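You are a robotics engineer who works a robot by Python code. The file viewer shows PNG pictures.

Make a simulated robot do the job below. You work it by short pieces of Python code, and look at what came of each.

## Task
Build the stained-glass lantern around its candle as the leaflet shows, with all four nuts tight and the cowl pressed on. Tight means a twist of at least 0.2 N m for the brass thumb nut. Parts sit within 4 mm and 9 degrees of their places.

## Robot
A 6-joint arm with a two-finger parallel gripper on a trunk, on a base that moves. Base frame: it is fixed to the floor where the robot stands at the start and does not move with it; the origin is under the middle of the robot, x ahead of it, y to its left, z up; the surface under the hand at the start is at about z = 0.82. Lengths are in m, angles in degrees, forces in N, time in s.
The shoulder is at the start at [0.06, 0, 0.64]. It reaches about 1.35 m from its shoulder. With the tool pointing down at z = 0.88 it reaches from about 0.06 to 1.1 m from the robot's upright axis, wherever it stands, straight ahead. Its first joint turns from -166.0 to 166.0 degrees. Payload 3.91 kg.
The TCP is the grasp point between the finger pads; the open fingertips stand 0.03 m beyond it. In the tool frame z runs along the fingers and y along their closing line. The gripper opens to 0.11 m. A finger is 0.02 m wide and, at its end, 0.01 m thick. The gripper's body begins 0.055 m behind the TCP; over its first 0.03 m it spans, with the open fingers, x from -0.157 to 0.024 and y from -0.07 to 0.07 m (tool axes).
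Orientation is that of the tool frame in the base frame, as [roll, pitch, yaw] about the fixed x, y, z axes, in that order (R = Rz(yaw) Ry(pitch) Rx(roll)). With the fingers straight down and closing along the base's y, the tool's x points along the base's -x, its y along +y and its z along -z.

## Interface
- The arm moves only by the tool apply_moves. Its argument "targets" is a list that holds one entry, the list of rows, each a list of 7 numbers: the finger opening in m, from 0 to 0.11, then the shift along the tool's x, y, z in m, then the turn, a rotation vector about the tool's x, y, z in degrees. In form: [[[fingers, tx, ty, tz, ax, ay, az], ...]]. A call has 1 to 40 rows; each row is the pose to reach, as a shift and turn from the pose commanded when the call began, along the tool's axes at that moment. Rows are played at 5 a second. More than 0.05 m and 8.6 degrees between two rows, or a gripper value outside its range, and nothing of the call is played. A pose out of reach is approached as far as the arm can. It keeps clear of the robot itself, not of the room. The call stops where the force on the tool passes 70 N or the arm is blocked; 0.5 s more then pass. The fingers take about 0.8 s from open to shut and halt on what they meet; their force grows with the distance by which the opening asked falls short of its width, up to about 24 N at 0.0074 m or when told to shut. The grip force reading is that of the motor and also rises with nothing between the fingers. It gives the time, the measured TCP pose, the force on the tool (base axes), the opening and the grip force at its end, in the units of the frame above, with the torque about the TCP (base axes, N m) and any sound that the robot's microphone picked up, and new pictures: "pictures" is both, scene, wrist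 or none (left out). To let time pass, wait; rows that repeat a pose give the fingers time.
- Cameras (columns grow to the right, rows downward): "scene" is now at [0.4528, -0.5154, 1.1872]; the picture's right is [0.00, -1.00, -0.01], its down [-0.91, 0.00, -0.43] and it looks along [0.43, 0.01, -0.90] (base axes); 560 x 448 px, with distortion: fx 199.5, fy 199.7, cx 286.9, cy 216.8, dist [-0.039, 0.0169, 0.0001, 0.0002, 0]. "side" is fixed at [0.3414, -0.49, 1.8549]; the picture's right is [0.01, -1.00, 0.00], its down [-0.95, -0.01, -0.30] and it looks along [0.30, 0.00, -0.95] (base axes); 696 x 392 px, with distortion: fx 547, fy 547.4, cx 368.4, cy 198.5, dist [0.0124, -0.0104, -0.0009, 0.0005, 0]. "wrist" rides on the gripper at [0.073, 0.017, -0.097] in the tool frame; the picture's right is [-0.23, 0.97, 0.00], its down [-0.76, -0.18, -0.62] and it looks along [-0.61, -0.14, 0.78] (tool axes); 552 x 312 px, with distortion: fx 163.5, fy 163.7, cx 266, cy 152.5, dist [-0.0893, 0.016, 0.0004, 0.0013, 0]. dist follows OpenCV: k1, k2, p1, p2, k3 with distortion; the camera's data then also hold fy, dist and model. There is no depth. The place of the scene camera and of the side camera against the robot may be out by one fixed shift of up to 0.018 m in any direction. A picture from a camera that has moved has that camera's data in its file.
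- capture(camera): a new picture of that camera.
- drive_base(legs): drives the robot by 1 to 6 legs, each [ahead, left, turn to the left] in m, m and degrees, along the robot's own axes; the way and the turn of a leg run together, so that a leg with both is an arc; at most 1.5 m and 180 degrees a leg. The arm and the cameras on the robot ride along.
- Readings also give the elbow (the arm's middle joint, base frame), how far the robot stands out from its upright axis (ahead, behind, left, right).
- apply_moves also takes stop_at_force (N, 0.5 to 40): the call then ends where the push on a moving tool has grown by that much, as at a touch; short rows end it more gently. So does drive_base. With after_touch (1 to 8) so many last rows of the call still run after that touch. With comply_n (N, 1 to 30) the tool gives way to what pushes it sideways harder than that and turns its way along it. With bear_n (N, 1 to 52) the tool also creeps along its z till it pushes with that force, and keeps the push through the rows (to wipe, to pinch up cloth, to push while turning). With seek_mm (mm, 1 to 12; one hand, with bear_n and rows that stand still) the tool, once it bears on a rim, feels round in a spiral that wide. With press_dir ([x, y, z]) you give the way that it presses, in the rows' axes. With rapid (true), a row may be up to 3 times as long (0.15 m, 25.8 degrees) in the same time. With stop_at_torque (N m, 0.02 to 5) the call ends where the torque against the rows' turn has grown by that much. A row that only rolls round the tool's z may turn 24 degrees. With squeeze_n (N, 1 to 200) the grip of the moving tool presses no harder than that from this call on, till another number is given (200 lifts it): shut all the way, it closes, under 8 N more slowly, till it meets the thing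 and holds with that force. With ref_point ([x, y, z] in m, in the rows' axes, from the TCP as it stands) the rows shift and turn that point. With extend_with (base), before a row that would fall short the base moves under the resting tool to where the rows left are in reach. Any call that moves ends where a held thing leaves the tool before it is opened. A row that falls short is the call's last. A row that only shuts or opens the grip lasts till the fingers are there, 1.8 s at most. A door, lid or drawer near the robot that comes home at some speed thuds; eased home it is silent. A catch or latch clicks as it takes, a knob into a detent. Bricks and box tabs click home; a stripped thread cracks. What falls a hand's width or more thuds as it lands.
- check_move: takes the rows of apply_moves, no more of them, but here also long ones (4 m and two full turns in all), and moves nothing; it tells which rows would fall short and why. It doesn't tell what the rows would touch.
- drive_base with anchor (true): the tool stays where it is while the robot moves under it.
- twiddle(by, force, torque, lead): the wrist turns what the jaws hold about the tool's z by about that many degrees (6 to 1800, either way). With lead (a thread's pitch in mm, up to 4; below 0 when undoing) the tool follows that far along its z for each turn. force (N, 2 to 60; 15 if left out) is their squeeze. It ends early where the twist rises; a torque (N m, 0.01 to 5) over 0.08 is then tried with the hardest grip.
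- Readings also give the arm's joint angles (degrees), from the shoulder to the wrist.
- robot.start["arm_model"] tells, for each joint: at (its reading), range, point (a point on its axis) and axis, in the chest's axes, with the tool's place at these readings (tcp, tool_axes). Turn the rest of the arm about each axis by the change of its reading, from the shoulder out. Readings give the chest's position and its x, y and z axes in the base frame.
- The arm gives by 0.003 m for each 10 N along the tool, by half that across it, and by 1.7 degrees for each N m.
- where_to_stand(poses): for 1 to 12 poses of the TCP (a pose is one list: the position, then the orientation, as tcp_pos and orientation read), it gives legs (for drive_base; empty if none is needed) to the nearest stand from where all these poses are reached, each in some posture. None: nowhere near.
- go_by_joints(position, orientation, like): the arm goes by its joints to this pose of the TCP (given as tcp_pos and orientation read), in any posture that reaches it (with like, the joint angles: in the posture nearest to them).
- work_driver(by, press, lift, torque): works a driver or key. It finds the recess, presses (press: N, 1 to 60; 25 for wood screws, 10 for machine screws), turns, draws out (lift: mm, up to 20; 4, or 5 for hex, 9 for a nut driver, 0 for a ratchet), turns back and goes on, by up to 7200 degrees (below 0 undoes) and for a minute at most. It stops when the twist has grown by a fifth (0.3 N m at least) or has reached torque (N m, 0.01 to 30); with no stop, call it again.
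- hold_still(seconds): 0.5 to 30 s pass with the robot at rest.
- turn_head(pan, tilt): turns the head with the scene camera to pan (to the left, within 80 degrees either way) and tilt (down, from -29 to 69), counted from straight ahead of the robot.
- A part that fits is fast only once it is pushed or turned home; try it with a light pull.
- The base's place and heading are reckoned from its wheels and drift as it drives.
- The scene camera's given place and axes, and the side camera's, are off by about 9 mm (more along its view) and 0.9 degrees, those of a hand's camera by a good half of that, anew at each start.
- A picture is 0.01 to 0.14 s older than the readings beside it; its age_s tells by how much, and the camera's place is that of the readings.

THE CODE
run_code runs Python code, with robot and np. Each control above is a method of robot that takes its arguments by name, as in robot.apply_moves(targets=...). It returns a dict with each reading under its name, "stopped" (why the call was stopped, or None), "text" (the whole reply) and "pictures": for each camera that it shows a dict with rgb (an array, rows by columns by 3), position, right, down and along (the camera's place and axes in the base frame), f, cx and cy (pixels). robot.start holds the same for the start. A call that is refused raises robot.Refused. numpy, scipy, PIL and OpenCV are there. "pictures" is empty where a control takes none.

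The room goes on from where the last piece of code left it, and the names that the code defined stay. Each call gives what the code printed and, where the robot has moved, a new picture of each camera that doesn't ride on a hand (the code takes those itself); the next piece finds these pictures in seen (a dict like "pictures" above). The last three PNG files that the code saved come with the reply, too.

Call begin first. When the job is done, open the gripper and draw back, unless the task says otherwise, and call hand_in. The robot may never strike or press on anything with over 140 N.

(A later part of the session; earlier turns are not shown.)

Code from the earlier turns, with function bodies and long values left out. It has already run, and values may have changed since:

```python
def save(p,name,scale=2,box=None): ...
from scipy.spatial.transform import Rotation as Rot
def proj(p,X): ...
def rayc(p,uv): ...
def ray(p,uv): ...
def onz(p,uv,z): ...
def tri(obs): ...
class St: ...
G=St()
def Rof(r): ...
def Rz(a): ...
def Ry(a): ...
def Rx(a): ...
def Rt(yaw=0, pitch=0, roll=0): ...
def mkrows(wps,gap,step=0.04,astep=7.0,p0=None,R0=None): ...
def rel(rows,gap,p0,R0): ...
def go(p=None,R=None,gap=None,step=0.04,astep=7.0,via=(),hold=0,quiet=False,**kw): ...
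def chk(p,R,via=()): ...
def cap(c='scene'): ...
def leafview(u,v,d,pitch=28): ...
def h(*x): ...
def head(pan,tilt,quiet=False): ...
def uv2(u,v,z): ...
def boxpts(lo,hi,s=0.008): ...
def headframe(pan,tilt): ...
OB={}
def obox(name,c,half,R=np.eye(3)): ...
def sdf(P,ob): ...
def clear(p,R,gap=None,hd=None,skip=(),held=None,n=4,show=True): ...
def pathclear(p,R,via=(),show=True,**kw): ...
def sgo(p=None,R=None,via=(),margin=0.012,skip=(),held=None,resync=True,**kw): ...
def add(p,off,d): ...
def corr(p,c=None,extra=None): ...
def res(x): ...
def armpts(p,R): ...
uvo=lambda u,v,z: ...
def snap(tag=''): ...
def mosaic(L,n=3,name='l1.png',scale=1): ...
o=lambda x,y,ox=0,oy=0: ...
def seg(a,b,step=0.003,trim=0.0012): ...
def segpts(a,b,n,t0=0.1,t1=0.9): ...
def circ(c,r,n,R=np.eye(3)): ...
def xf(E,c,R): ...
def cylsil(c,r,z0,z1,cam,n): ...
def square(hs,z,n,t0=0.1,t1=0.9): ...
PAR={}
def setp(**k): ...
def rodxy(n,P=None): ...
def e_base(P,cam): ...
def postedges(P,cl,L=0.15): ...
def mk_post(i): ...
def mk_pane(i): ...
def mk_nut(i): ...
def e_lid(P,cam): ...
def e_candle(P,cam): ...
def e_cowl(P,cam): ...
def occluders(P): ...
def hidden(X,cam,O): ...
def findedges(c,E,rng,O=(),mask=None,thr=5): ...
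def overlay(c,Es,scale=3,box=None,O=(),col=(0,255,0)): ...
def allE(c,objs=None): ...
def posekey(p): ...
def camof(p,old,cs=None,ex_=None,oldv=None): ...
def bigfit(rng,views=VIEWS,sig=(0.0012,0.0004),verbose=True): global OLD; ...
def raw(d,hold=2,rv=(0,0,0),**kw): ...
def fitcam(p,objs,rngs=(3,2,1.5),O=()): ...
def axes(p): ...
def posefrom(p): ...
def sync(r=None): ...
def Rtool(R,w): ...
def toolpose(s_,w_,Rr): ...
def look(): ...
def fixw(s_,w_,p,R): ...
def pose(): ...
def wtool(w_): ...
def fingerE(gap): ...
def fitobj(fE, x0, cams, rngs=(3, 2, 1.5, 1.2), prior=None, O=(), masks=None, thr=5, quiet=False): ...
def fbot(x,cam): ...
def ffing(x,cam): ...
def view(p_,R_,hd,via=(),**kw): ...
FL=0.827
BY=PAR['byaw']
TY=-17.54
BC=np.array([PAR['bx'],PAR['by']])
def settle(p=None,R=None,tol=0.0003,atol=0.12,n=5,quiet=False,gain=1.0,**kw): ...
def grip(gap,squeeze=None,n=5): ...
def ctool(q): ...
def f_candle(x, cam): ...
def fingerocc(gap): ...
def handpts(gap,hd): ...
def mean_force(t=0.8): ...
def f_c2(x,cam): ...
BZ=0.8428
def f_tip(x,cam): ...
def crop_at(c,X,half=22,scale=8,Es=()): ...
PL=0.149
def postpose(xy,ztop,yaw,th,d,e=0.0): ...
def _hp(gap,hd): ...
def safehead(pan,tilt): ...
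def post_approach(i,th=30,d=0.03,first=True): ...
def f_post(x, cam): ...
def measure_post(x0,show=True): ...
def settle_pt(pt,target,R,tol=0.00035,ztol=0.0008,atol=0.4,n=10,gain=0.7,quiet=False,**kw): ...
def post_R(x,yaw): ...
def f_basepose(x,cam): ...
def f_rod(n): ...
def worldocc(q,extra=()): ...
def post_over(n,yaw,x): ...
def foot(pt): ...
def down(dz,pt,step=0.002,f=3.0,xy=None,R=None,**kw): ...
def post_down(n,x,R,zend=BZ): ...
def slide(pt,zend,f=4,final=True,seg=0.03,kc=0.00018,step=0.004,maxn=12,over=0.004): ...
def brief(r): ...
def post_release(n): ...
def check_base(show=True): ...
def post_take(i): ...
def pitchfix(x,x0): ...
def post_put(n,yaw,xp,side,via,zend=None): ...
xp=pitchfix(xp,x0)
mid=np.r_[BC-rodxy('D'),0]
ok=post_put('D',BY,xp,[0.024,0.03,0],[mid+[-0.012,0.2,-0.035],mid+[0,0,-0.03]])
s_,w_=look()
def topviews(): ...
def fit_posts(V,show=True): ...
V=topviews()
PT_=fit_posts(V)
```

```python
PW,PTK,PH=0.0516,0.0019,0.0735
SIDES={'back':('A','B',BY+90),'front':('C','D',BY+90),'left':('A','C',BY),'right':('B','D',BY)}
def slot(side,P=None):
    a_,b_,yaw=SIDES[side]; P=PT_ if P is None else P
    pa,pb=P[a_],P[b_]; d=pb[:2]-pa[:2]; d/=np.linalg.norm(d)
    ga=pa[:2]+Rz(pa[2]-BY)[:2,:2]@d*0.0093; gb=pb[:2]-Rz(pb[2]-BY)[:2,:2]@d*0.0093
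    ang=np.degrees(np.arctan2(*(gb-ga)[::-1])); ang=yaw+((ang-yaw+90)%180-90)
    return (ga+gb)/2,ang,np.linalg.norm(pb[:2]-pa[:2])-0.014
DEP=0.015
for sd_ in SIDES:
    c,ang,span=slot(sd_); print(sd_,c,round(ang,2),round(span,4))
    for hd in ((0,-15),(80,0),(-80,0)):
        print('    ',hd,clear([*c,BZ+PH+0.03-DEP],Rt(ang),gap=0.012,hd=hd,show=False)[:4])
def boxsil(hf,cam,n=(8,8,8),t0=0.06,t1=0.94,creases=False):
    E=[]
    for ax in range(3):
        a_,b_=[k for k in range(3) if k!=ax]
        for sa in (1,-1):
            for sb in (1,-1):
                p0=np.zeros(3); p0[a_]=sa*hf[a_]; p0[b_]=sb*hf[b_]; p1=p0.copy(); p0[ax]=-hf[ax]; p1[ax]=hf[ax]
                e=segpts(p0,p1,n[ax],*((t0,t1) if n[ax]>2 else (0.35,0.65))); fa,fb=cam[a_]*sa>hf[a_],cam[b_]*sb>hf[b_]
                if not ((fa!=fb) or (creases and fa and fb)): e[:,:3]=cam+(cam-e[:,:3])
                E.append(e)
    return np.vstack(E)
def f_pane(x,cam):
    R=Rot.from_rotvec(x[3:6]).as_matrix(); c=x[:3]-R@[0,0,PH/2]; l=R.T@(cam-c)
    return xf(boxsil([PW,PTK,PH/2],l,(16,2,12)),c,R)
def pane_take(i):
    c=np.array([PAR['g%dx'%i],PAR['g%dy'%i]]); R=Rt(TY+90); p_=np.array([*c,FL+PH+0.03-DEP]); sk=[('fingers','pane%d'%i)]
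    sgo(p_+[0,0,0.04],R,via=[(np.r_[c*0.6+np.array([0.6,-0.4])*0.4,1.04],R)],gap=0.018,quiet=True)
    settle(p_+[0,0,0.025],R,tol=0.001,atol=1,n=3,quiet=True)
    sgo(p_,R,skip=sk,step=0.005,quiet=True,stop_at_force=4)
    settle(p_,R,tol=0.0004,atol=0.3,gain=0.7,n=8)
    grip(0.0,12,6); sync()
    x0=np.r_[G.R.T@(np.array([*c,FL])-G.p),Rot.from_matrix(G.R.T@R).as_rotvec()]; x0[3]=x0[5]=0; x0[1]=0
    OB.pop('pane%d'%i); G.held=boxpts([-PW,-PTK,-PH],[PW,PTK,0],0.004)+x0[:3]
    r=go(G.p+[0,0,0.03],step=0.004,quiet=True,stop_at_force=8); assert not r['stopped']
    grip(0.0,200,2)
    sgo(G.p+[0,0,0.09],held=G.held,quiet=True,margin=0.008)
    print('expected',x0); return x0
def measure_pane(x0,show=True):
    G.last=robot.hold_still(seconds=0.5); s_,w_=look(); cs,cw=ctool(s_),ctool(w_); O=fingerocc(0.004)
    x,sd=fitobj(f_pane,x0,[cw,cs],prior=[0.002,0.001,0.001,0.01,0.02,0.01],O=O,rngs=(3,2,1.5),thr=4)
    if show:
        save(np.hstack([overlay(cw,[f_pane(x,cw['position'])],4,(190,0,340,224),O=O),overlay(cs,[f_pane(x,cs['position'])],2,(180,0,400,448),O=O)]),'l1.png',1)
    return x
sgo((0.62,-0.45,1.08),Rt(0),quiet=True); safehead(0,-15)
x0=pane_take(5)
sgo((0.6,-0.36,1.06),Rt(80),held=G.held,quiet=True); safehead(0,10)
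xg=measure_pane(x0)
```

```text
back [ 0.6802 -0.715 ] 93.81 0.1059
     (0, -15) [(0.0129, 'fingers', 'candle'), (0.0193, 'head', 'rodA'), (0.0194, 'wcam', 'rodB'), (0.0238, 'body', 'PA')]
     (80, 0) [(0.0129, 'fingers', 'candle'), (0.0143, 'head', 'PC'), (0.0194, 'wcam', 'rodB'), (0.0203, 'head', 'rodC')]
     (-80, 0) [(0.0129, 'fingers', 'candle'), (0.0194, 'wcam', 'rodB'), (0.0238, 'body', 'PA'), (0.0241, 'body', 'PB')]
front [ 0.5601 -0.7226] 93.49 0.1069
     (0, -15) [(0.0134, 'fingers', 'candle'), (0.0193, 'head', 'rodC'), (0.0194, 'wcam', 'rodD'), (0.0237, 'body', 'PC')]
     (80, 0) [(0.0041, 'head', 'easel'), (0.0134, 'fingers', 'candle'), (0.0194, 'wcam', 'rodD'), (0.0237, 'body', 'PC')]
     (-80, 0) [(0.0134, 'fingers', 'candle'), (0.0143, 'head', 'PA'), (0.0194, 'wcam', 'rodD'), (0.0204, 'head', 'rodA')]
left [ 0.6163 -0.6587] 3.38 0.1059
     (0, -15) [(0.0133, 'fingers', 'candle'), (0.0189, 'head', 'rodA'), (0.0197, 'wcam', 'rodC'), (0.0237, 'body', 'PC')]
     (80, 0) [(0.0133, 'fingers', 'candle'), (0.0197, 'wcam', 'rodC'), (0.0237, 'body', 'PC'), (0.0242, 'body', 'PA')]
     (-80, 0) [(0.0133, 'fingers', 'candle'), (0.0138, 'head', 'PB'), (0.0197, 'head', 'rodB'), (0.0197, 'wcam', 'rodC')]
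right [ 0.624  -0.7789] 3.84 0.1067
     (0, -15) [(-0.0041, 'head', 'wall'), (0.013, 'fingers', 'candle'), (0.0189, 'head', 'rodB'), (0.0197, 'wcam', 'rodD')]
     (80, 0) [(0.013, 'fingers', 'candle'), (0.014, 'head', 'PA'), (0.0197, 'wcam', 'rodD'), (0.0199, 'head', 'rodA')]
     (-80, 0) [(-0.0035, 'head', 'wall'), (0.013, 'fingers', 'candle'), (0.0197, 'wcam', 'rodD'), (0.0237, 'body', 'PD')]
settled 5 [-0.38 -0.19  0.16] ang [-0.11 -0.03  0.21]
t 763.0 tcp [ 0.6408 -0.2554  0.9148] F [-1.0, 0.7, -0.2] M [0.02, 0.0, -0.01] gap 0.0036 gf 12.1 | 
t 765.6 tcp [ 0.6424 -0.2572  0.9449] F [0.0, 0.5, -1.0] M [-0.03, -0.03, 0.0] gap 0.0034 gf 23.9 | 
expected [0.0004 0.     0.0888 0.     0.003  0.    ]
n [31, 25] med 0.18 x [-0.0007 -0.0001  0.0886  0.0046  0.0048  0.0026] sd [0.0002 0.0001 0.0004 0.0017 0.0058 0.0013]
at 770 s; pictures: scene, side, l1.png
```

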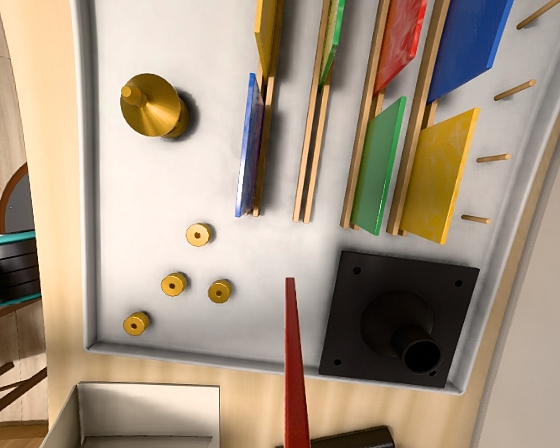

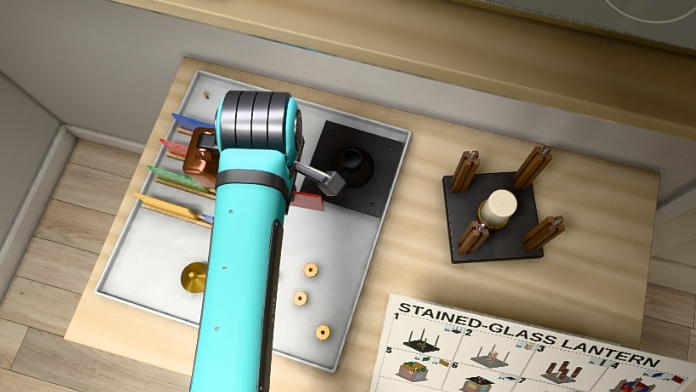

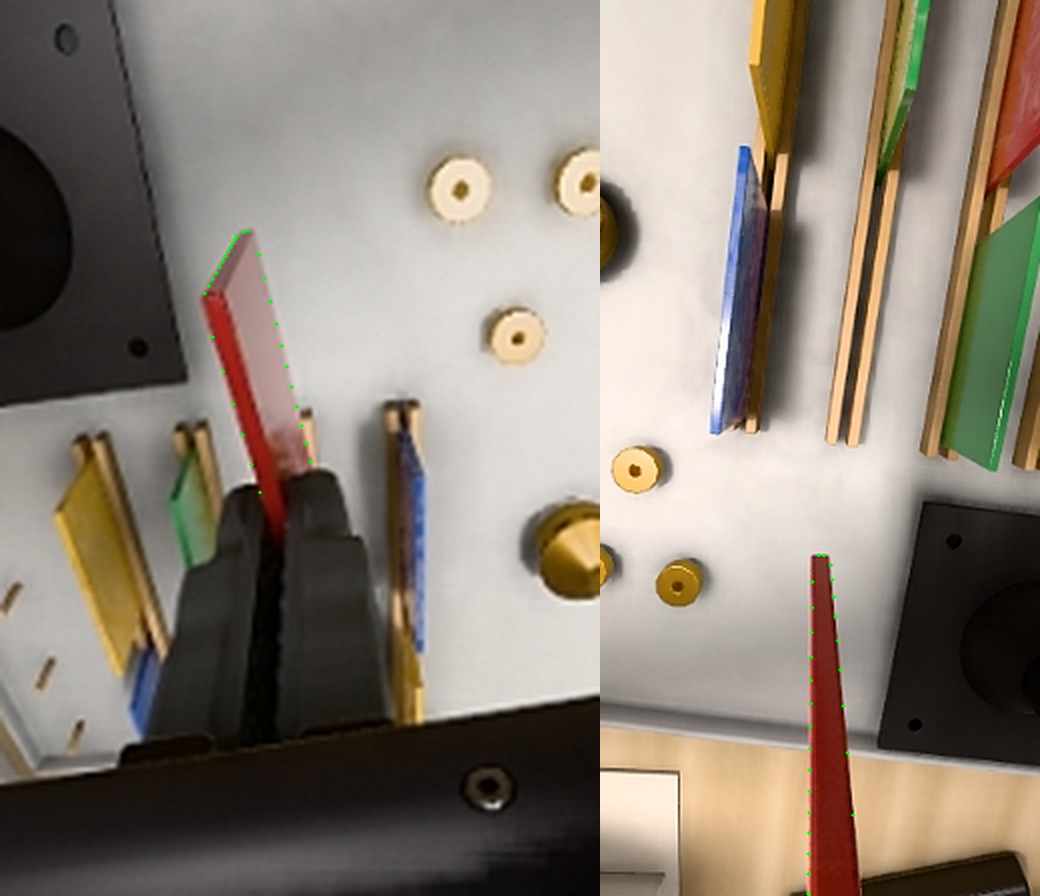

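```python
def pane_over(side,xg,h=0.003):
    c,ang,span=slot(side); R=Rt(ang)@Rot.from_rotvec(xg[3:6]).as_matrix().T; tgt=np.array([*c,BZ+PL+h])
    return tgt-R@xg[:3],R,tgt
def blend(xg,x0):
    x=xg.copy(); x[0]=(xg[0]+x0[0])/2; x[4]=(xg[4]+x0[4])/2; return x
def pane_align(side,xg):
    p_,R_,tgt=pane_over(side,xg); sk=[('held',k) for k in OB if k[0] in 'PG' or k[:3]=='rod']
    sgo(p_+[0,0,0.026],R_,via=[(np.array([0.61,-0.53,1.11]),R_)],held=G.held,quiet=True,margin=0.008)
    settle_pt(xg[:3],tgt+[0,0,0.023],R_,tol=0.001,ztol=0.002,n=3,quiet=True)
    sgo(p_,R_,held=G.held,skip=sk,step=0.004,quiet=True,stop_at_force=3)
    e=settle_pt(xg[:3],tgt,R_,tol=0.0003,atol=0.2,n=14)
    return p_,R_,tgt
def show_entry(side,xg):
    s_,w_=look(); a_,b_,_=SIDES[side]; ends=[s_['P']+s_['RT']@(xg[:3]+Rot.from_rotvec(xg[3:]).apply([s*PW,0,0])) for s in (-1,1)]
    save(np.hstack([crop_at(corr(s_),ends[0],40,8),crop_at(corr(w_),ends[1],32,10)]),'l1.png',1)
xg=blend(xg,x0)
p_,R_,tgt=pane_align('front',xg); show_entry('front',xg)
```

```text
settled 14 [ 0.43  0.65 -0.61] ang [ 0.09 -0.17 -0.1 ]
at 793 s; pictures: scene, side, l1.png
```

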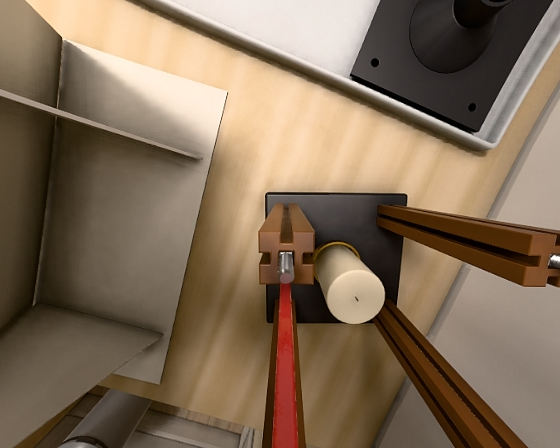

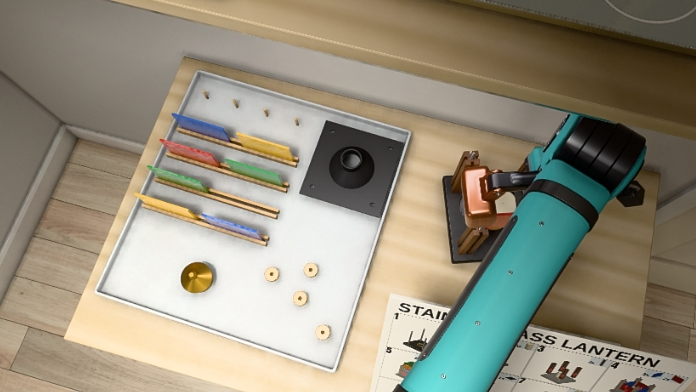

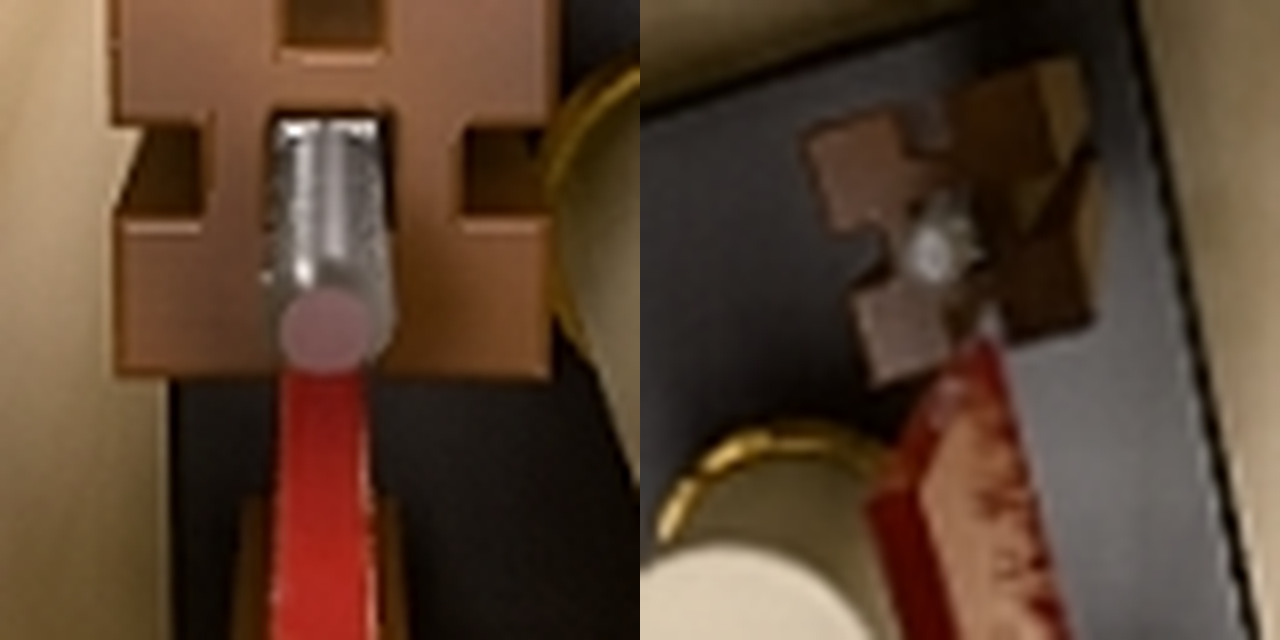

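```python
def f_ptop(x,cam):
    E=postedges(PAR,None)[8:-32]
    h_,g=0.012,0.0025
    one=np.vstack([segpts([h_,g,0],[h_,h_,0],6,0.15,0.85),segpts([h_,-g,0],[h_,-h_,0],6,0.15,0.85),segpts([0.007,-g,0],[0.007,g,0],2,0.35,0.65),segpts([0.007,g,0],[h_,g,0],2,0.3,0.7),segpts([0.007,-g,0],[h_,-g,0],2,0.3,0.7)])
    E=np.vstack([xf(one,np.zeros(3),Rz(90*k)) for k in range(4)])
    return xf(E,np.array([x[0],x[1],BZ+PL]),Rz(x[2]))
def paneocc(xg):
    R=Rot.from_rotvec(xg[3:6]).as_matrix(); return (xg[:3]-R@[0,0,PH/2],np.array([PW,PTK,PH/2])+0.0006,R)
def entry_meas(side,xg,show=True):
    G.last=robot.hold_still(seconds=0.5); s_,w_=look(); P,RT=s_['P'],s_['RT']; a_,b_,_=SIDES[side]; res_=[]; ims=[]
    Rg=Rot.from_rotvec(xg[3:]).as_matrix()
    for q,sgn in ((s_,-1),(w_,1)):
        end=P+RT@(xg[:3]+Rg@[sgn*PW,0,0]); n=min((a_,b_),key=lambda m:np.linalg.norm(rodxy(m)-end[:2])); c=corr(q)
        O=worldocc(q,[paneocc(xg)])+[(OB['rod'+n][0],OB['rod'+n][1]+[0.0004,0.0004,0],OB['rod'+n][2])]
        xq,sdq=fitobj(f_ptop,PT_[n][:3],[c],prior=[0.001,0.001,2],O=O,quiet=True,thr=3,rngs=(3,2,1.5))
        # pane: only the lateral shift and roll, from this camera alone
        ct=ctool(q); fl=lambda y,cam: f_pane(xg+np.array([0,y[0],0,y[1],0,0]),cam)
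        Ot=fingerocc(0.004)+[(RT.T@(o_[0]-P),o_[1],RT.T@o_[2]) for o_ in O[-1:]]
        y,_=fitobj(fl,[0,0],[ct],prior=[0.0004,0.003],O=Ot,quiet=True,thr=4,rngs=(2,1.5))
        end=P+RT@(xg[:3]+[0,y[0],0]+Rg@[sgn*(PW-0.0015),0,0])
        d=end[:2]-xq[:2]; ax=RT[:2,0]/np.linalg.norm(RT[:2,0]); nr=RT[:2,1]/np.linalg.norm(RT[:2,1])
        gdir=Rz(xq[2]+90*np.round((np.degrees(np.arctan2(*(-sgn*ax)[::-1]))-xq[2])/90))[:2,0]
        lat=(end[:2]-(xq[:2]+gdir*0.0095))@nr; gap=d@gdir-0.0015-0.007
        res_.append((lat,gap)); print(q['cam'],n,'post off',((xq[:2]-PT_[n][:2])*1000).round(2),'yaw',round(xq[2]-BY,1),'pane dy',round(y[0]*1000,2),'lat mm',round(lat*1000,2),'end gap mm',round(gap*1000,2))
        ims.append(crop_at(c,end,40 if sgn<0 else 32,8 if sgn<0 else 10,[f_ptop(xq,None),xf(fl(y,ct['position']),P,RT)]))
    if show: save(np.hstack(ims),'l1.png',1)
    return np.array(res_),P,RT
m_,P,RT=entry_meas('front',xg)
```

```text
scene C post off [ 0.6  -0.58] yaw 0.6 pane dy 0.05 lat mm 0.2 end gap mm 0.62
wrist D post off [0.03 0.47] yaw 0.8 pane dy 0.23 lat mm -0.27 end gap mm 2.01
at 794 s; pictures: scene, side, l1.png
```

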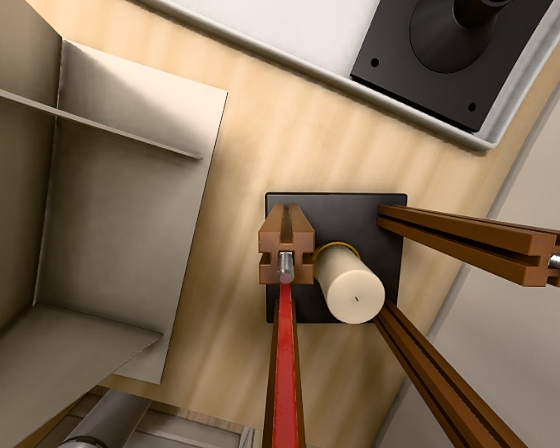

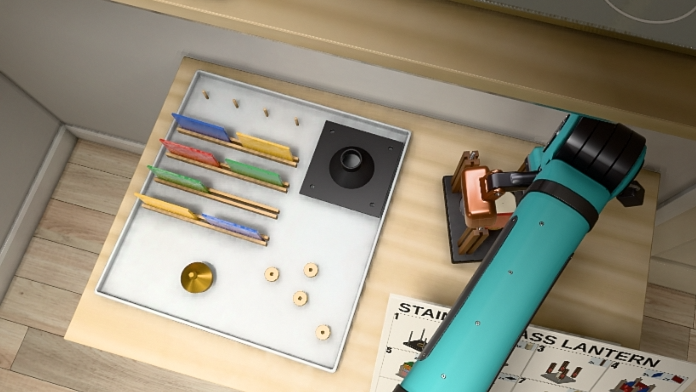

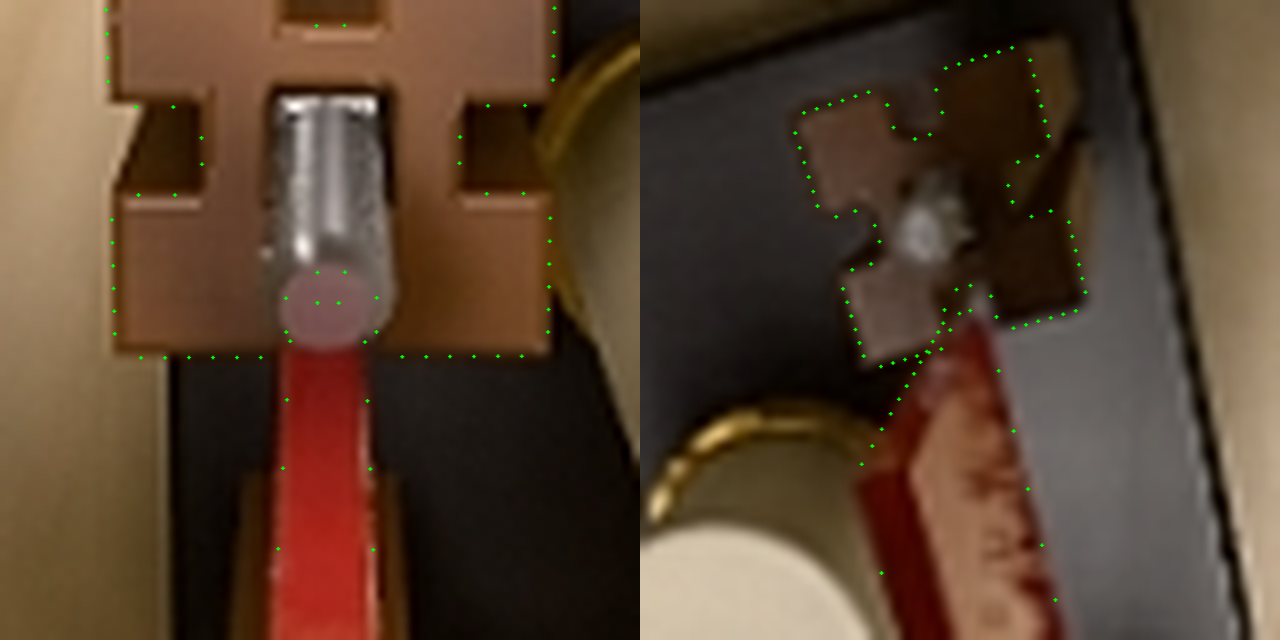

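```python
G.F0=mean_force(1.2); sync()
sh=G.R@np.array([(m_[1,1]-m_[0,1])/2*0.8,-m_[:,0].mean(),0])
r=go(G.p+sh+[0,0,-0.012],via=[(G.p+sh,G.R)],step=0.001,stop_at_force=2.5,quiet=True)
F=mean_force(); sync(); print(foot(xg[:3])-tgt,foot(xg[:3])[2]-BZ-PL,F-G.F0,G.last['moment'])
show_entry('front',xg)
```

```text
[-0.0004 -0.0006 -0.012 ] -0.009015490893197614 [0.22 0.03 0.13] [0.0, -0.05, 0.02]
at 799 s; pictures: scene, side, l1.png
```

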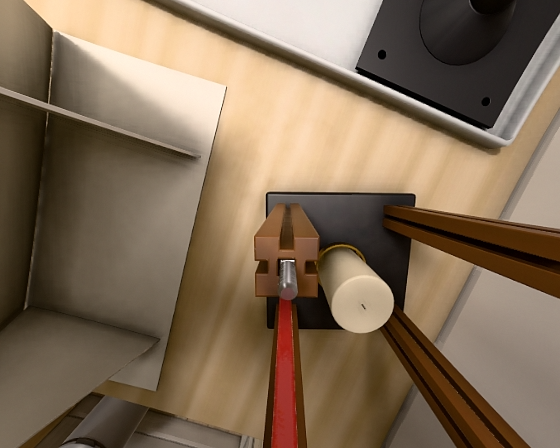

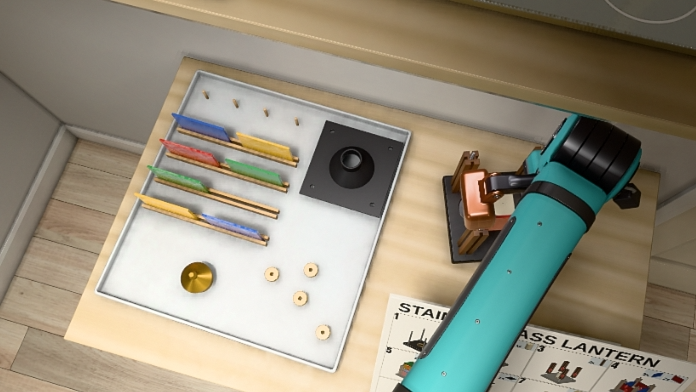

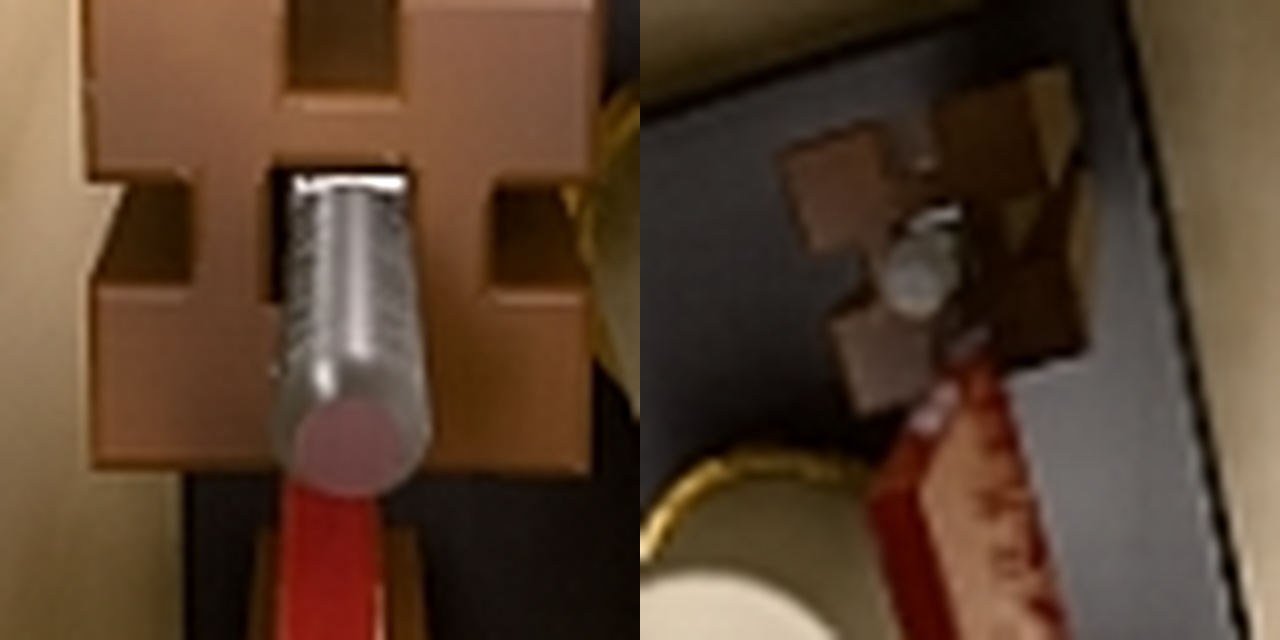

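```python
def pane_slide(side,xg,zend,hd=(0,-15)):
    safehead(*hd); sync()
    o_=pathclear(G.p+[0,0,zend-foot(xg[:3])[2]],G.R,show=False)[:3]; print(o_); assert o_[0][0]>0.008
    G.stopped=False; G.stall=0
    return slide(xg[:3],zend,seg=0.035)
def pane_release(side,zend):
    grip(0.014,n=3); sync(); c,ang,_=slot(side)
    obox('G_%s%d'%(side,zend>0.9),[*c,zend+PH/2],[PW,PTK,PH/2],Rz(ang))
    sgo([G.p[0],G.p[1],1.075],skip=[('fingers','G_%s%d'%(side,zend>0.9))],step=0.015,margin=0.005,quiet=True,via=[(G.p+[0,0,0.02],G.R)])
ok=pane_slide('front',xg,BZ); print(ok)
s_,w_=look(); save(w_,'l1.png',2.5)
```

```text
[(0.0176, 'fingers', 'candle'), (0.0182, 'head', 'rodC'), (0.0201, 'wcam', 'rodD')]
z 0.9829 xy [ 0.5595 -0.7231] dF [ 0.6  0.2 -0.4] M [0.03, -0.01, 0.0]
z 0.9480 xy [ 0.56   -0.7237] dF [-0.1 -0.  -0.1] M [-0.03, 0.0, 0.0]
z 0.9135 xy [ 0.5606 -0.7228] dF [-0.5  0.1 -0.5] M [-0.01, 0.03, 0.02]
z 0.8782 xy [ 0.5598 -0.7237] dF [0.  0.3 0.2] M [0.0, -0.01, 0.03]
z 0.8465 xy [ 0.5601 -0.7226] dF [-0.5 -0.2 -0.6] M [0.0, 0.0, -0.02]
t 815.5 tcp [ 0.5589 -0.7236  0.9307] F [1.0, -0.1, -0.4] M [0.02, 0.0, 0.03] gap 0.0033 gf 23.9 | stopped in row 8: the force on the tool changed by as much as was asked
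z 0.8431 xy [ 0.56   -0.7231] dF [ 0.6  0.3 -0.6] M [-0.03, -0.04, 0.0]
True
at 816 s; pictures: scene, side, l1.png
```

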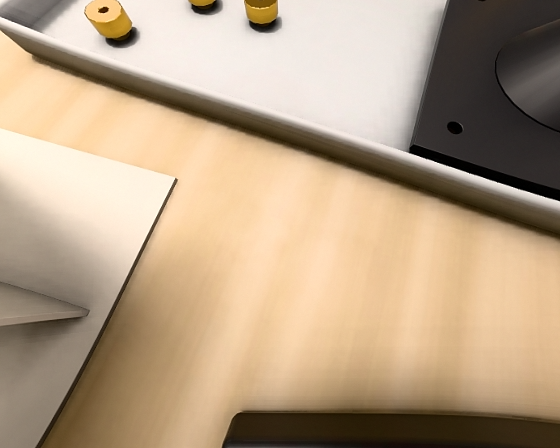

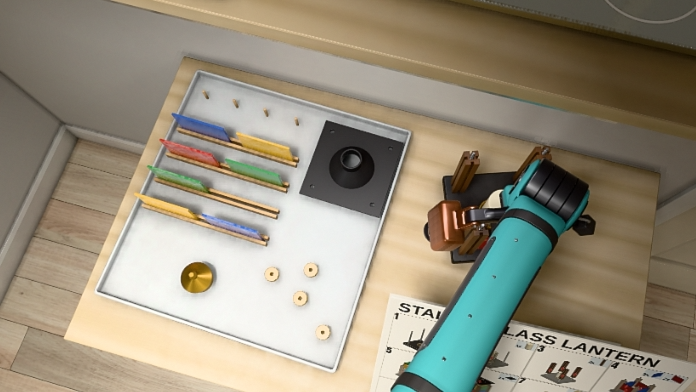

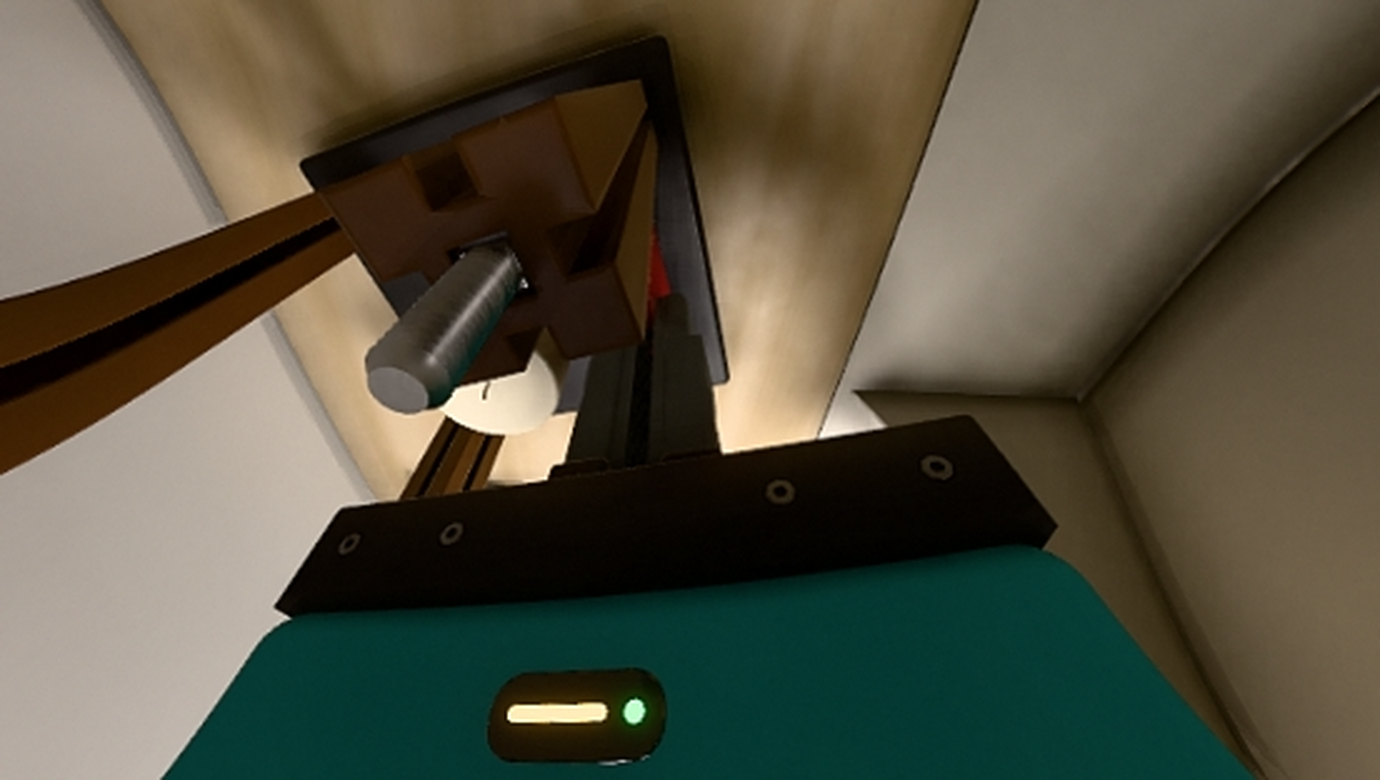

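```python
def pane_settle(xg,tgt,R,n=14):
    Rg=Rot.from_rotvec(xg[3:]).as_matrix(); ends=[xg[:3]+Rg@[s*PW,0,0] for s in (-1,1)]; p_t=tgt-R@xg[:3]
    for i in range(n+1):
        G.last=robot.hold_still(seconds=0.5); sync()
        E=np.array([R.T@((p_t+R@e)-(G.p+G.R@e)) for e in ends]); rv=Rot.from_matrix(R@G.R.T).as_rotvec(); tol=0.0003+0.00001*i
        if (np.abs(E[:,1]).max()<tol and abs(E[:,0].mean())<0.0006 and np.abs(E[:,2]).max()<0.0012 and np.degrees(np.abs(rv).max())<0.35) or i==n: break
        e=E.mean(0); e=np.where(np.abs(e)>[0.0003,0.00015,0.0006],e,0)*np.where(np.abs(e)>0.0015,0.9,0.6)
        rv=np.where(np.degrees(np.abs(rv))>[0.2,0.2,0.12],rv,0)*0.7; Rn=Rot.from_rotvec(rv).as_matrix()@G.R
        go(G.p+G.R@xg[:3]+R@e-Rn@xg[:3],Rn,hold=1,quiet=True)
    print('pane settled',i,(-E*1000).round(2).tolist())
def pane_align(side,xg):
    p_,R_,tgt=pane_over(side,xg,0.0035); sk=[('held',k) for k in OB if k[0] in 'PG' or k[:3]=='rod']
    sgo(p_+[0,0,0.026],R_,via=[(np.array([0.61,-0.53,1.11]),R_)],held=G.held,quiet=True,margin=0.008)
    settle_pt(xg[:3],tgt+[0,0,0.023],R_,tol=0.001,ztol=0.002,n=3,quiet=True)
    sgo(p_,R_,held=G.held,skip=sk,step=0.004,quiet=True,stop_at_force=3)
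    pane_settle(xg,tgt,R_)
    return p_,R_,tgt
def pane_enter(side,xg):
    for k in range(4):
        m_,P,RT=entry_meas(side,xg); lat=m_[:,0]; dx=(m_[1,1]-m_[0,1])/2
        if np.abs(lat).max()<0.00035 and abs(dx)<0.0007: break
        dyaw=-(lat[1]-lat[0])/(2*PW)*0.8; Rn=RT@Rot.from_rotvec([0,0,dyaw]).as_matrix(); t=P+RT@xg[:3]+RT@[dx*0.8,-lat.mean()*0.9,0]; t[2]=BZ+PL+0.0035
        pane_settle(xg,t,Rn,n=8)
    G.F0=mean_force(1.2); sync()
    r=go(G.p+[0,0,-0.012],step=0.001,stop_at_force=2.5,quiet=True)
    F=mean_force(); sync(); dz=foot(xg[:3])[2]-BZ-PL; print('depth',round(dz,4),(F-G.F0).round(1),G.last['moment'])
    return dz<-0.004
def pane_fetch(i):
    safehead(0,-15); sgo((0.61,-0.45,1.075),Rt(75),quiet=True)
    x0=pane_take(i); sgo((0.6,-0.36,1.06),Rt(80),held=G.held,quiet=True); safehead(0,10)
    xg=measure_pane(x0,show=False); return blend(xg,x0)
pane_release('front',BZ)
xg=pane_fetch(2); pane_align('back',xg); ok=pane_enter('back',xg); print(ok)
```

```text
t 817.2 tcp [ 0.5585 -0.7238  0.9304] F [0.7, -0.2, 0.3] M [-0.02, 0.02, -0.01] gap 0.0141 gf 0.1 | 
settled 5 [-0.39 -0.27  0.27] ang [ 0.16 -0.03 -0.17]
t 838.2 tcp [ 0.7335 -0.1506  0.9151] F [-0.5, 0.7, 0.5] M [-0.01, -0.03, 0.03] gap 0.0035 gf 12.7 | 
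t 841.1 tcp [ 0.7334 -0.1511  0.9457] F [0.3, -0.6, -1.0] M [0.0, -0.01, 0.01] gap 0.0033 gf 23.9 | 
expected [-0.0002  0.      0.0883  0.      0.0003  0.    ]
n [31, 25] med 0.21 x [-0.0005 -0.0001  0.0885  0.0045  0.0044  0.0031] sd [0.0002 0.0001 0.0004 0.0018 0.0059 0.0014]
pane settled 6 [[0.1, -0.1, -0.04], [0.1, -0.21, 0.07]]
scene A post off [ 0.07 -0.77] yaw -0.5 pane dy 0.18 lat mm -0.26 end gap mm 0.68
wrist B post off [0.02 0.28] yaw 0.1 pane dy 0.23 lat mm -0.07 end gap mm 0.98
depth -0.0085 [ 0.6  0.1 -0.3] [0.01, 0.02, 0.0]
True
at 866 s; pictures: scene, side, l1.png
```

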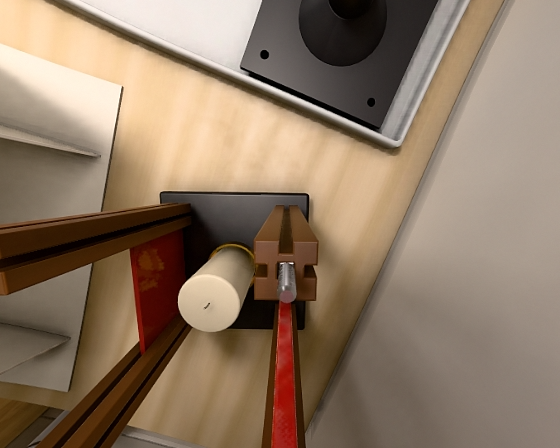

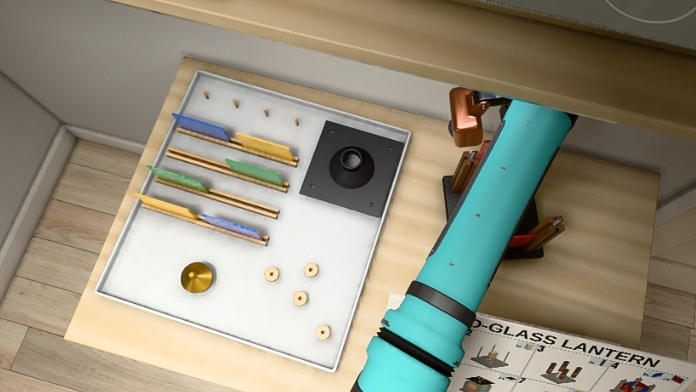

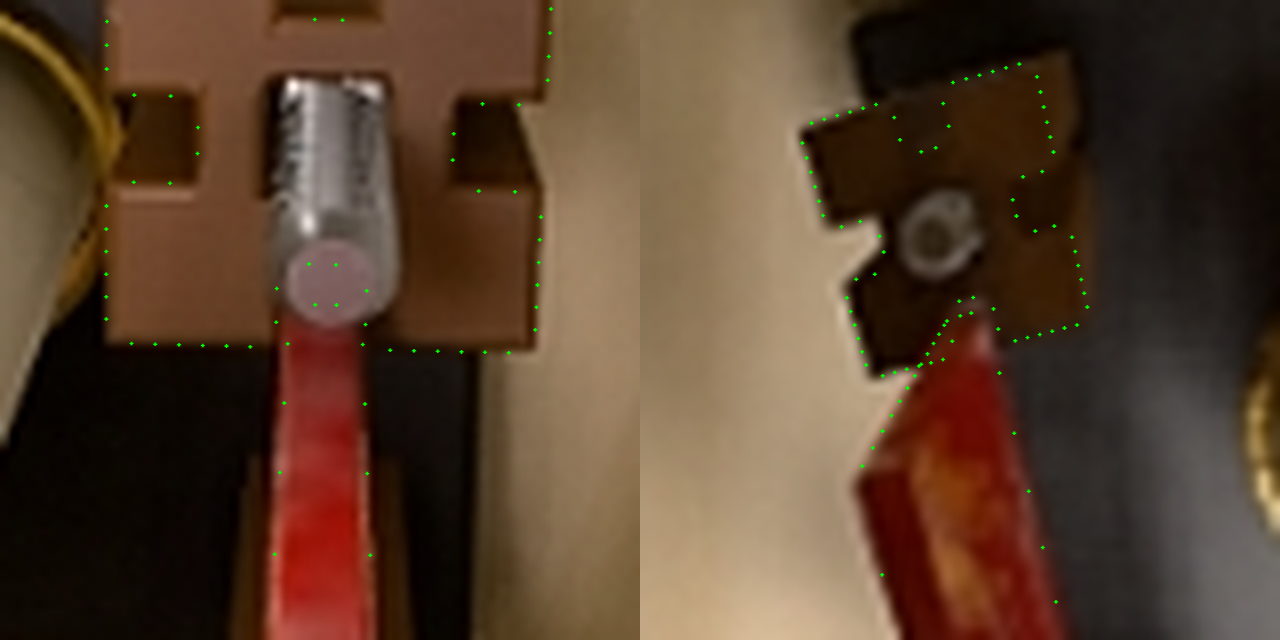

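```python
ok=pane_slide('back',xg,BZ); assert ok
pane_release('back',BZ)
xg=pane_fetch(7); pane_align('left',xg); ok=pane_enter('left',xg); print(ok)
```

```text
[(0.0176, 'fingers', 'candle'), (0.0191, 'wcam', 'rodB'), (0.0193, 'head', 'rodA')]
z 0.9835 xy [ 0.6801 -0.7141] dF [ 0.2 -0.2 -0.4] M [0.01, -0.04, 0.01]
z 0.9476 xy [ 0.6797 -0.7143] dF [ 0.1 -0.1 -0.2] M [0.01, 0.01, 0.01]
z 0.9138 xy [ 0.681  -0.7142] dF [ 0.2 -0.3 -0.1] M [0.04, -0.01, 0.0]
z 0.8776 xy [ 0.6805 -0.715 ] dF [-0.  -0.1 -0.3] M [0.01, -0.05, 0.0]
z 0.8466 xy [ 0.6805 -0.7148] dF [ 0.4 -0.2 -0.1] M [0.01, -0.06, 0.01]
t 883.1 tcp [ 0.6801 -0.715   0.9312] F [-0.8, -0.3, 0.0] M [-0.04, -0.02, 0.0] gap 0.0033 gf 23.8 | stopped in row 8: the force on the tool changed by as much as was asked
z 0.8426 xy [ 0.6804 -0.7145] dF [ 0.2 -0.1  0. ] M [-0.07, 0.0, -0.01]
t 884.9 tcp [ 0.6809 -0.7146  0.9307] F [0.0, -0.1, 0.5] M [0.02, -0.03, 0.01] gap 0.0141 gf 0.1 | 
settled 2 [-0.28  0.39 -0.03] ang [ 0.06  0.17 -0.11]
t 900.7 tcp [ 0.5896 -0.2413  0.9159] F [1.3, 0.1, 0.4] M [0.02, -0.05, -0.02] gap 0.0034 gf 13.1 | 
t 903.3 tcp [ 0.5895 -0.2397  0.9449] F [-0.9, 0.6, -1.6] M [0.0, 0.0, 0.02] gap 0.0032 gf 23.9 | 
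expected [-0.0002  0.      0.0889  0.     -0.0005  0.    ]
n [31, 25] med 0.17 x [-0.0001 -0.0002  0.0892  0.0061  0.0022  0.0036] sd [0.0002 0.0001 0.0004 0.0018 0.0058 0.0014]
pane settled 1 [[0.16, -0.24, 0.33], [0.16, -0.02, 0.62]]
scene A post off [-0.37 -0.51] yaw 0.2 pane dy 0.16 lat mm 0.43 end gap mm 1.12
wrist C post off [ 0.46 -0.28] yaw -1.2 pane dy 0.09 lat mm 0.5 end gap mm 0.73
pane settled 2 [[0.58, -0.05, -0.44], [0.58, 0.0, -0.49]]
scene A post off [-0.73 -0.56] yaw 0.9 pane dy 0.15 lat mm 0.03 end gap mm 1.19
wrist C post off [ 0.23 -0.28] yaw -1.1 pane dy 0.07 lat mm -0.08 end gap mm 0.54
depth -0.0091 [ 0.1 -0.5 -0.1] [-0.03, -0.04, -0.02]
True
at 926 s; pictures: scene, side, l1.png
```

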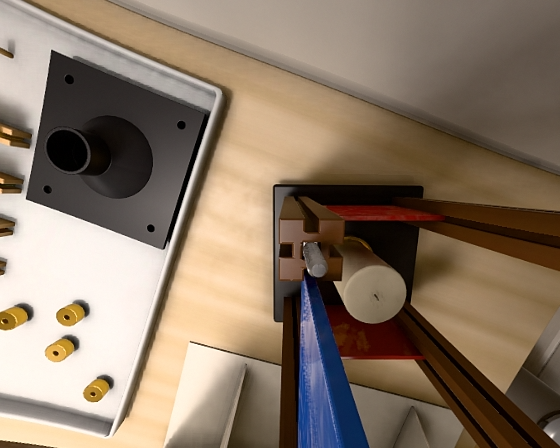

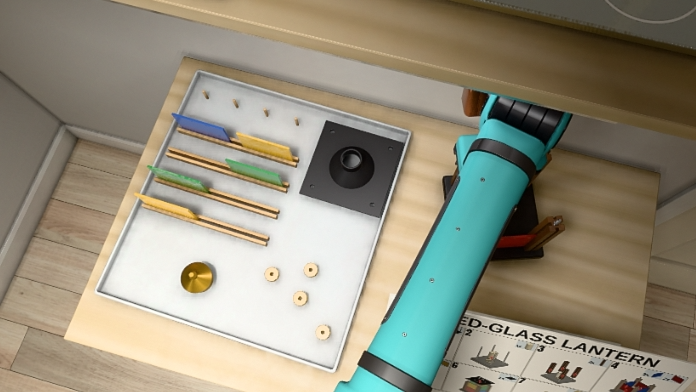

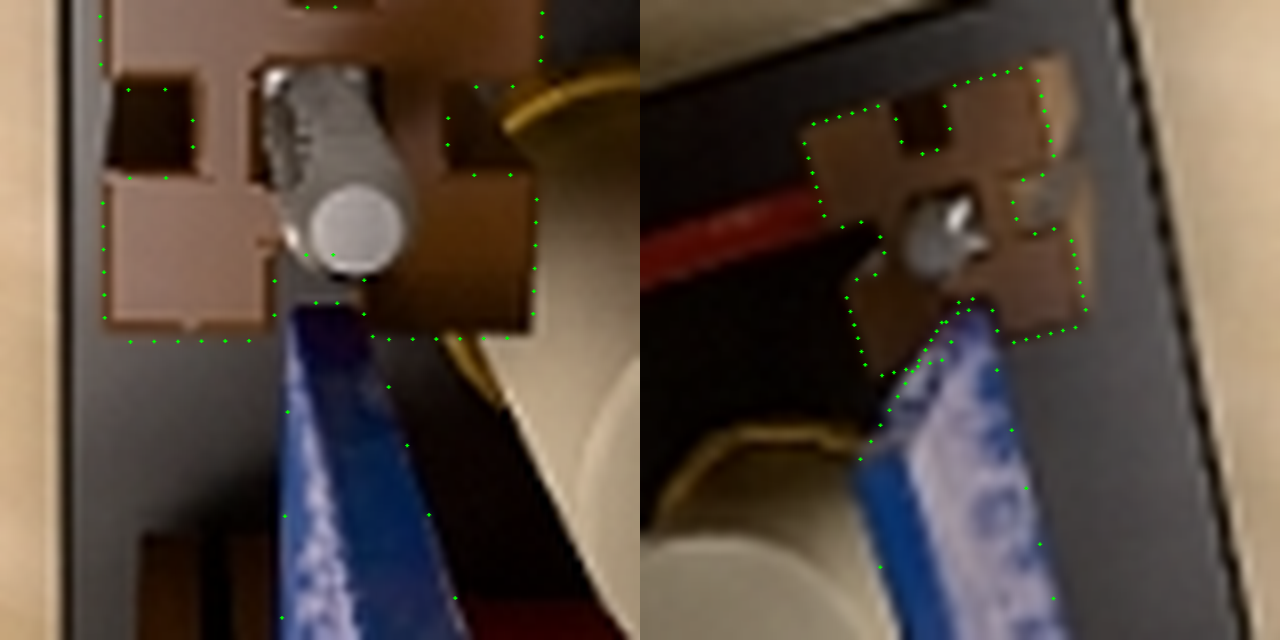

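```python
ok=pane_slide('left',xg,BZ); assert ok
pane_release('left',BZ)
xg=pane_fetch(0); pane_align('right',xg); ok=pane_enter('right',xg); print(ok)
for hd in ((0,-5),(0,0),(80,0),(60,0),(45,-10),(80,10),(70,-10)):
    print(hd,pathclear(G.p+[0,0,BZ-foot(xg[:3])[2]],G.R,hd=hd,show=False)[:3])
```

```text
[(0.0175, 'fingers', 'candle'), (0.0187, 'head', 'rodA'), (0.0206, 'wcam', 'rodC')]
z 0.9827 xy [ 0.6155 -0.6586] dF [ 0.4 -0.4  0.1] M [-0.03, -0.02, -0.01]
z 0.9477 xy [ 0.6154 -0.659 ] dF [ 0.3 -0.3  0.1] M [-0.04, 0.0, -0.01]
t 932.3 tcp [ 0.6145 -0.6594  1.031 ] F [1.1, -1.1, -2.0] M [0.02, -0.13, 0.0] gap 0.0032 gf 23.8 | stopped in row 4: the force on the tool changed by as much as was asked
z 0.9416 xy [ 0.6154 -0.659 ] dF [ 1.3 -0.2 -0.4] M [-0.03, -0.12, 0.01]
z 0.9065 xy [ 0.6156 -0.6596] dF [ 0.5 -0.1  0.4] M [0.05, -0.03, -0.01]
z 0.8716 xy [ 0.6154 -0.6594] dF [ 1.2 -0.5  0.2] M [0.01, -0.07, 0.02]
z 0.8471 xy [ 0.6154 -0.659 ] dF [ 0.1 -0.2 -0.1] M [-0.01, -0.01, 0.0]
t 945.0 tcp [ 0.6151 -0.6583  0.9315] F [0.9, -1.1, 0.8] M [-0.02, -0.16, 0.01] gap 0.0032 gf 24.3 | stopped in row 9: the force on the tool changed by as much as was asked
z 0.8427 xy [ 0.6152 -0.6592] dF [ 0.9 -0.4  1.8] M [-0.02, -0.11, -0.01]
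t 946.7 tcp [ 0.6148 -0.6582  0.9312] F [-0.3, -0.1, -0.4] M [-0.05, -0.02, 0.0] gap 0.0142 gf 0.1 | 
settled 5 [ 0.2  -0.34 -0.59] ang [-0.11 -0.07 -0.02]
t 968.3 tcp [ 0.7858 -0.167   0.9151] F [0.0, 1.1, 1.3] M [-0.04, 0.01, 0.03] gap 0.0035 gf 13.0 | 
t 970.9 tcp [ 0.7845 -0.1659  0.945 ] F [0.1, -0.6, -1.3] M [0.0, -0.01, 0.01] gap 0.003 gf 24.0 | 
expected [-0.0004  0.      0.0884  0.      0.0003  0.    ]
n [31, 25] med 0.19 x [-0.0009 -0.0002  0.0886  0.0044  0.0021  0.0027] sd [0.0002 0.0001 0.0004 0.0018 0.0058 0.0014]
pane settled 1 [[-0.16, -0.3, -0.17], [-0.16, -0.1, -0.26]]
scene B post off [-0.4  -0.16] yaw -0.5 pane dy 0.32 lat mm -0.0 end gap mm 1.19
wrist D post off [0.88 0.2 ] yaw 1.8 pane dy 0.33 lat mm -0.16 end gap mm 1.03
depth -0.0084 [ 0.3  0.  -0.1] [-0.01, 0.0, -0.02]
True
(0, -5) [(0.0131, 'head', 'rodB'), (0.0141, 'head', 'wall'), (0.0168, 'head', 'PB')]
(0, 0) [(0.0106, 'head', 'PB'), (0.0115, 'head', 'rodB'), (0.0173, 'fingers', 'candle')]
(80, 0) [(0.0144, 'head', 'PA'), (0.0173, 'fingers', 'candle'), (0.0198, 'head', 'rodA')]
(60, 0) [(0.0135, 'head', 'PA'), (0.0173, 'fingers', 'candle'), (0.018, 'head', 'PB')]
(45, -10) [(0.0173, 'fingers', 'candle'), (0.0198, 'wcam', 'rodD'), (0.0203, 'head', 'PB')]
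(80, 10) [(0.0067, 'head', 'rodA'), (0.0103, 'head', 'PA'), (0.0173, 'fingers', 'candle')]
(70, -10) [(0.0173, 'fingers', 'candle'), (0.0198, 'wcam', 'rodD'), (0.0236, 'body', 'PD')]
at 992 s; pictures: scene, side, l1.png
```

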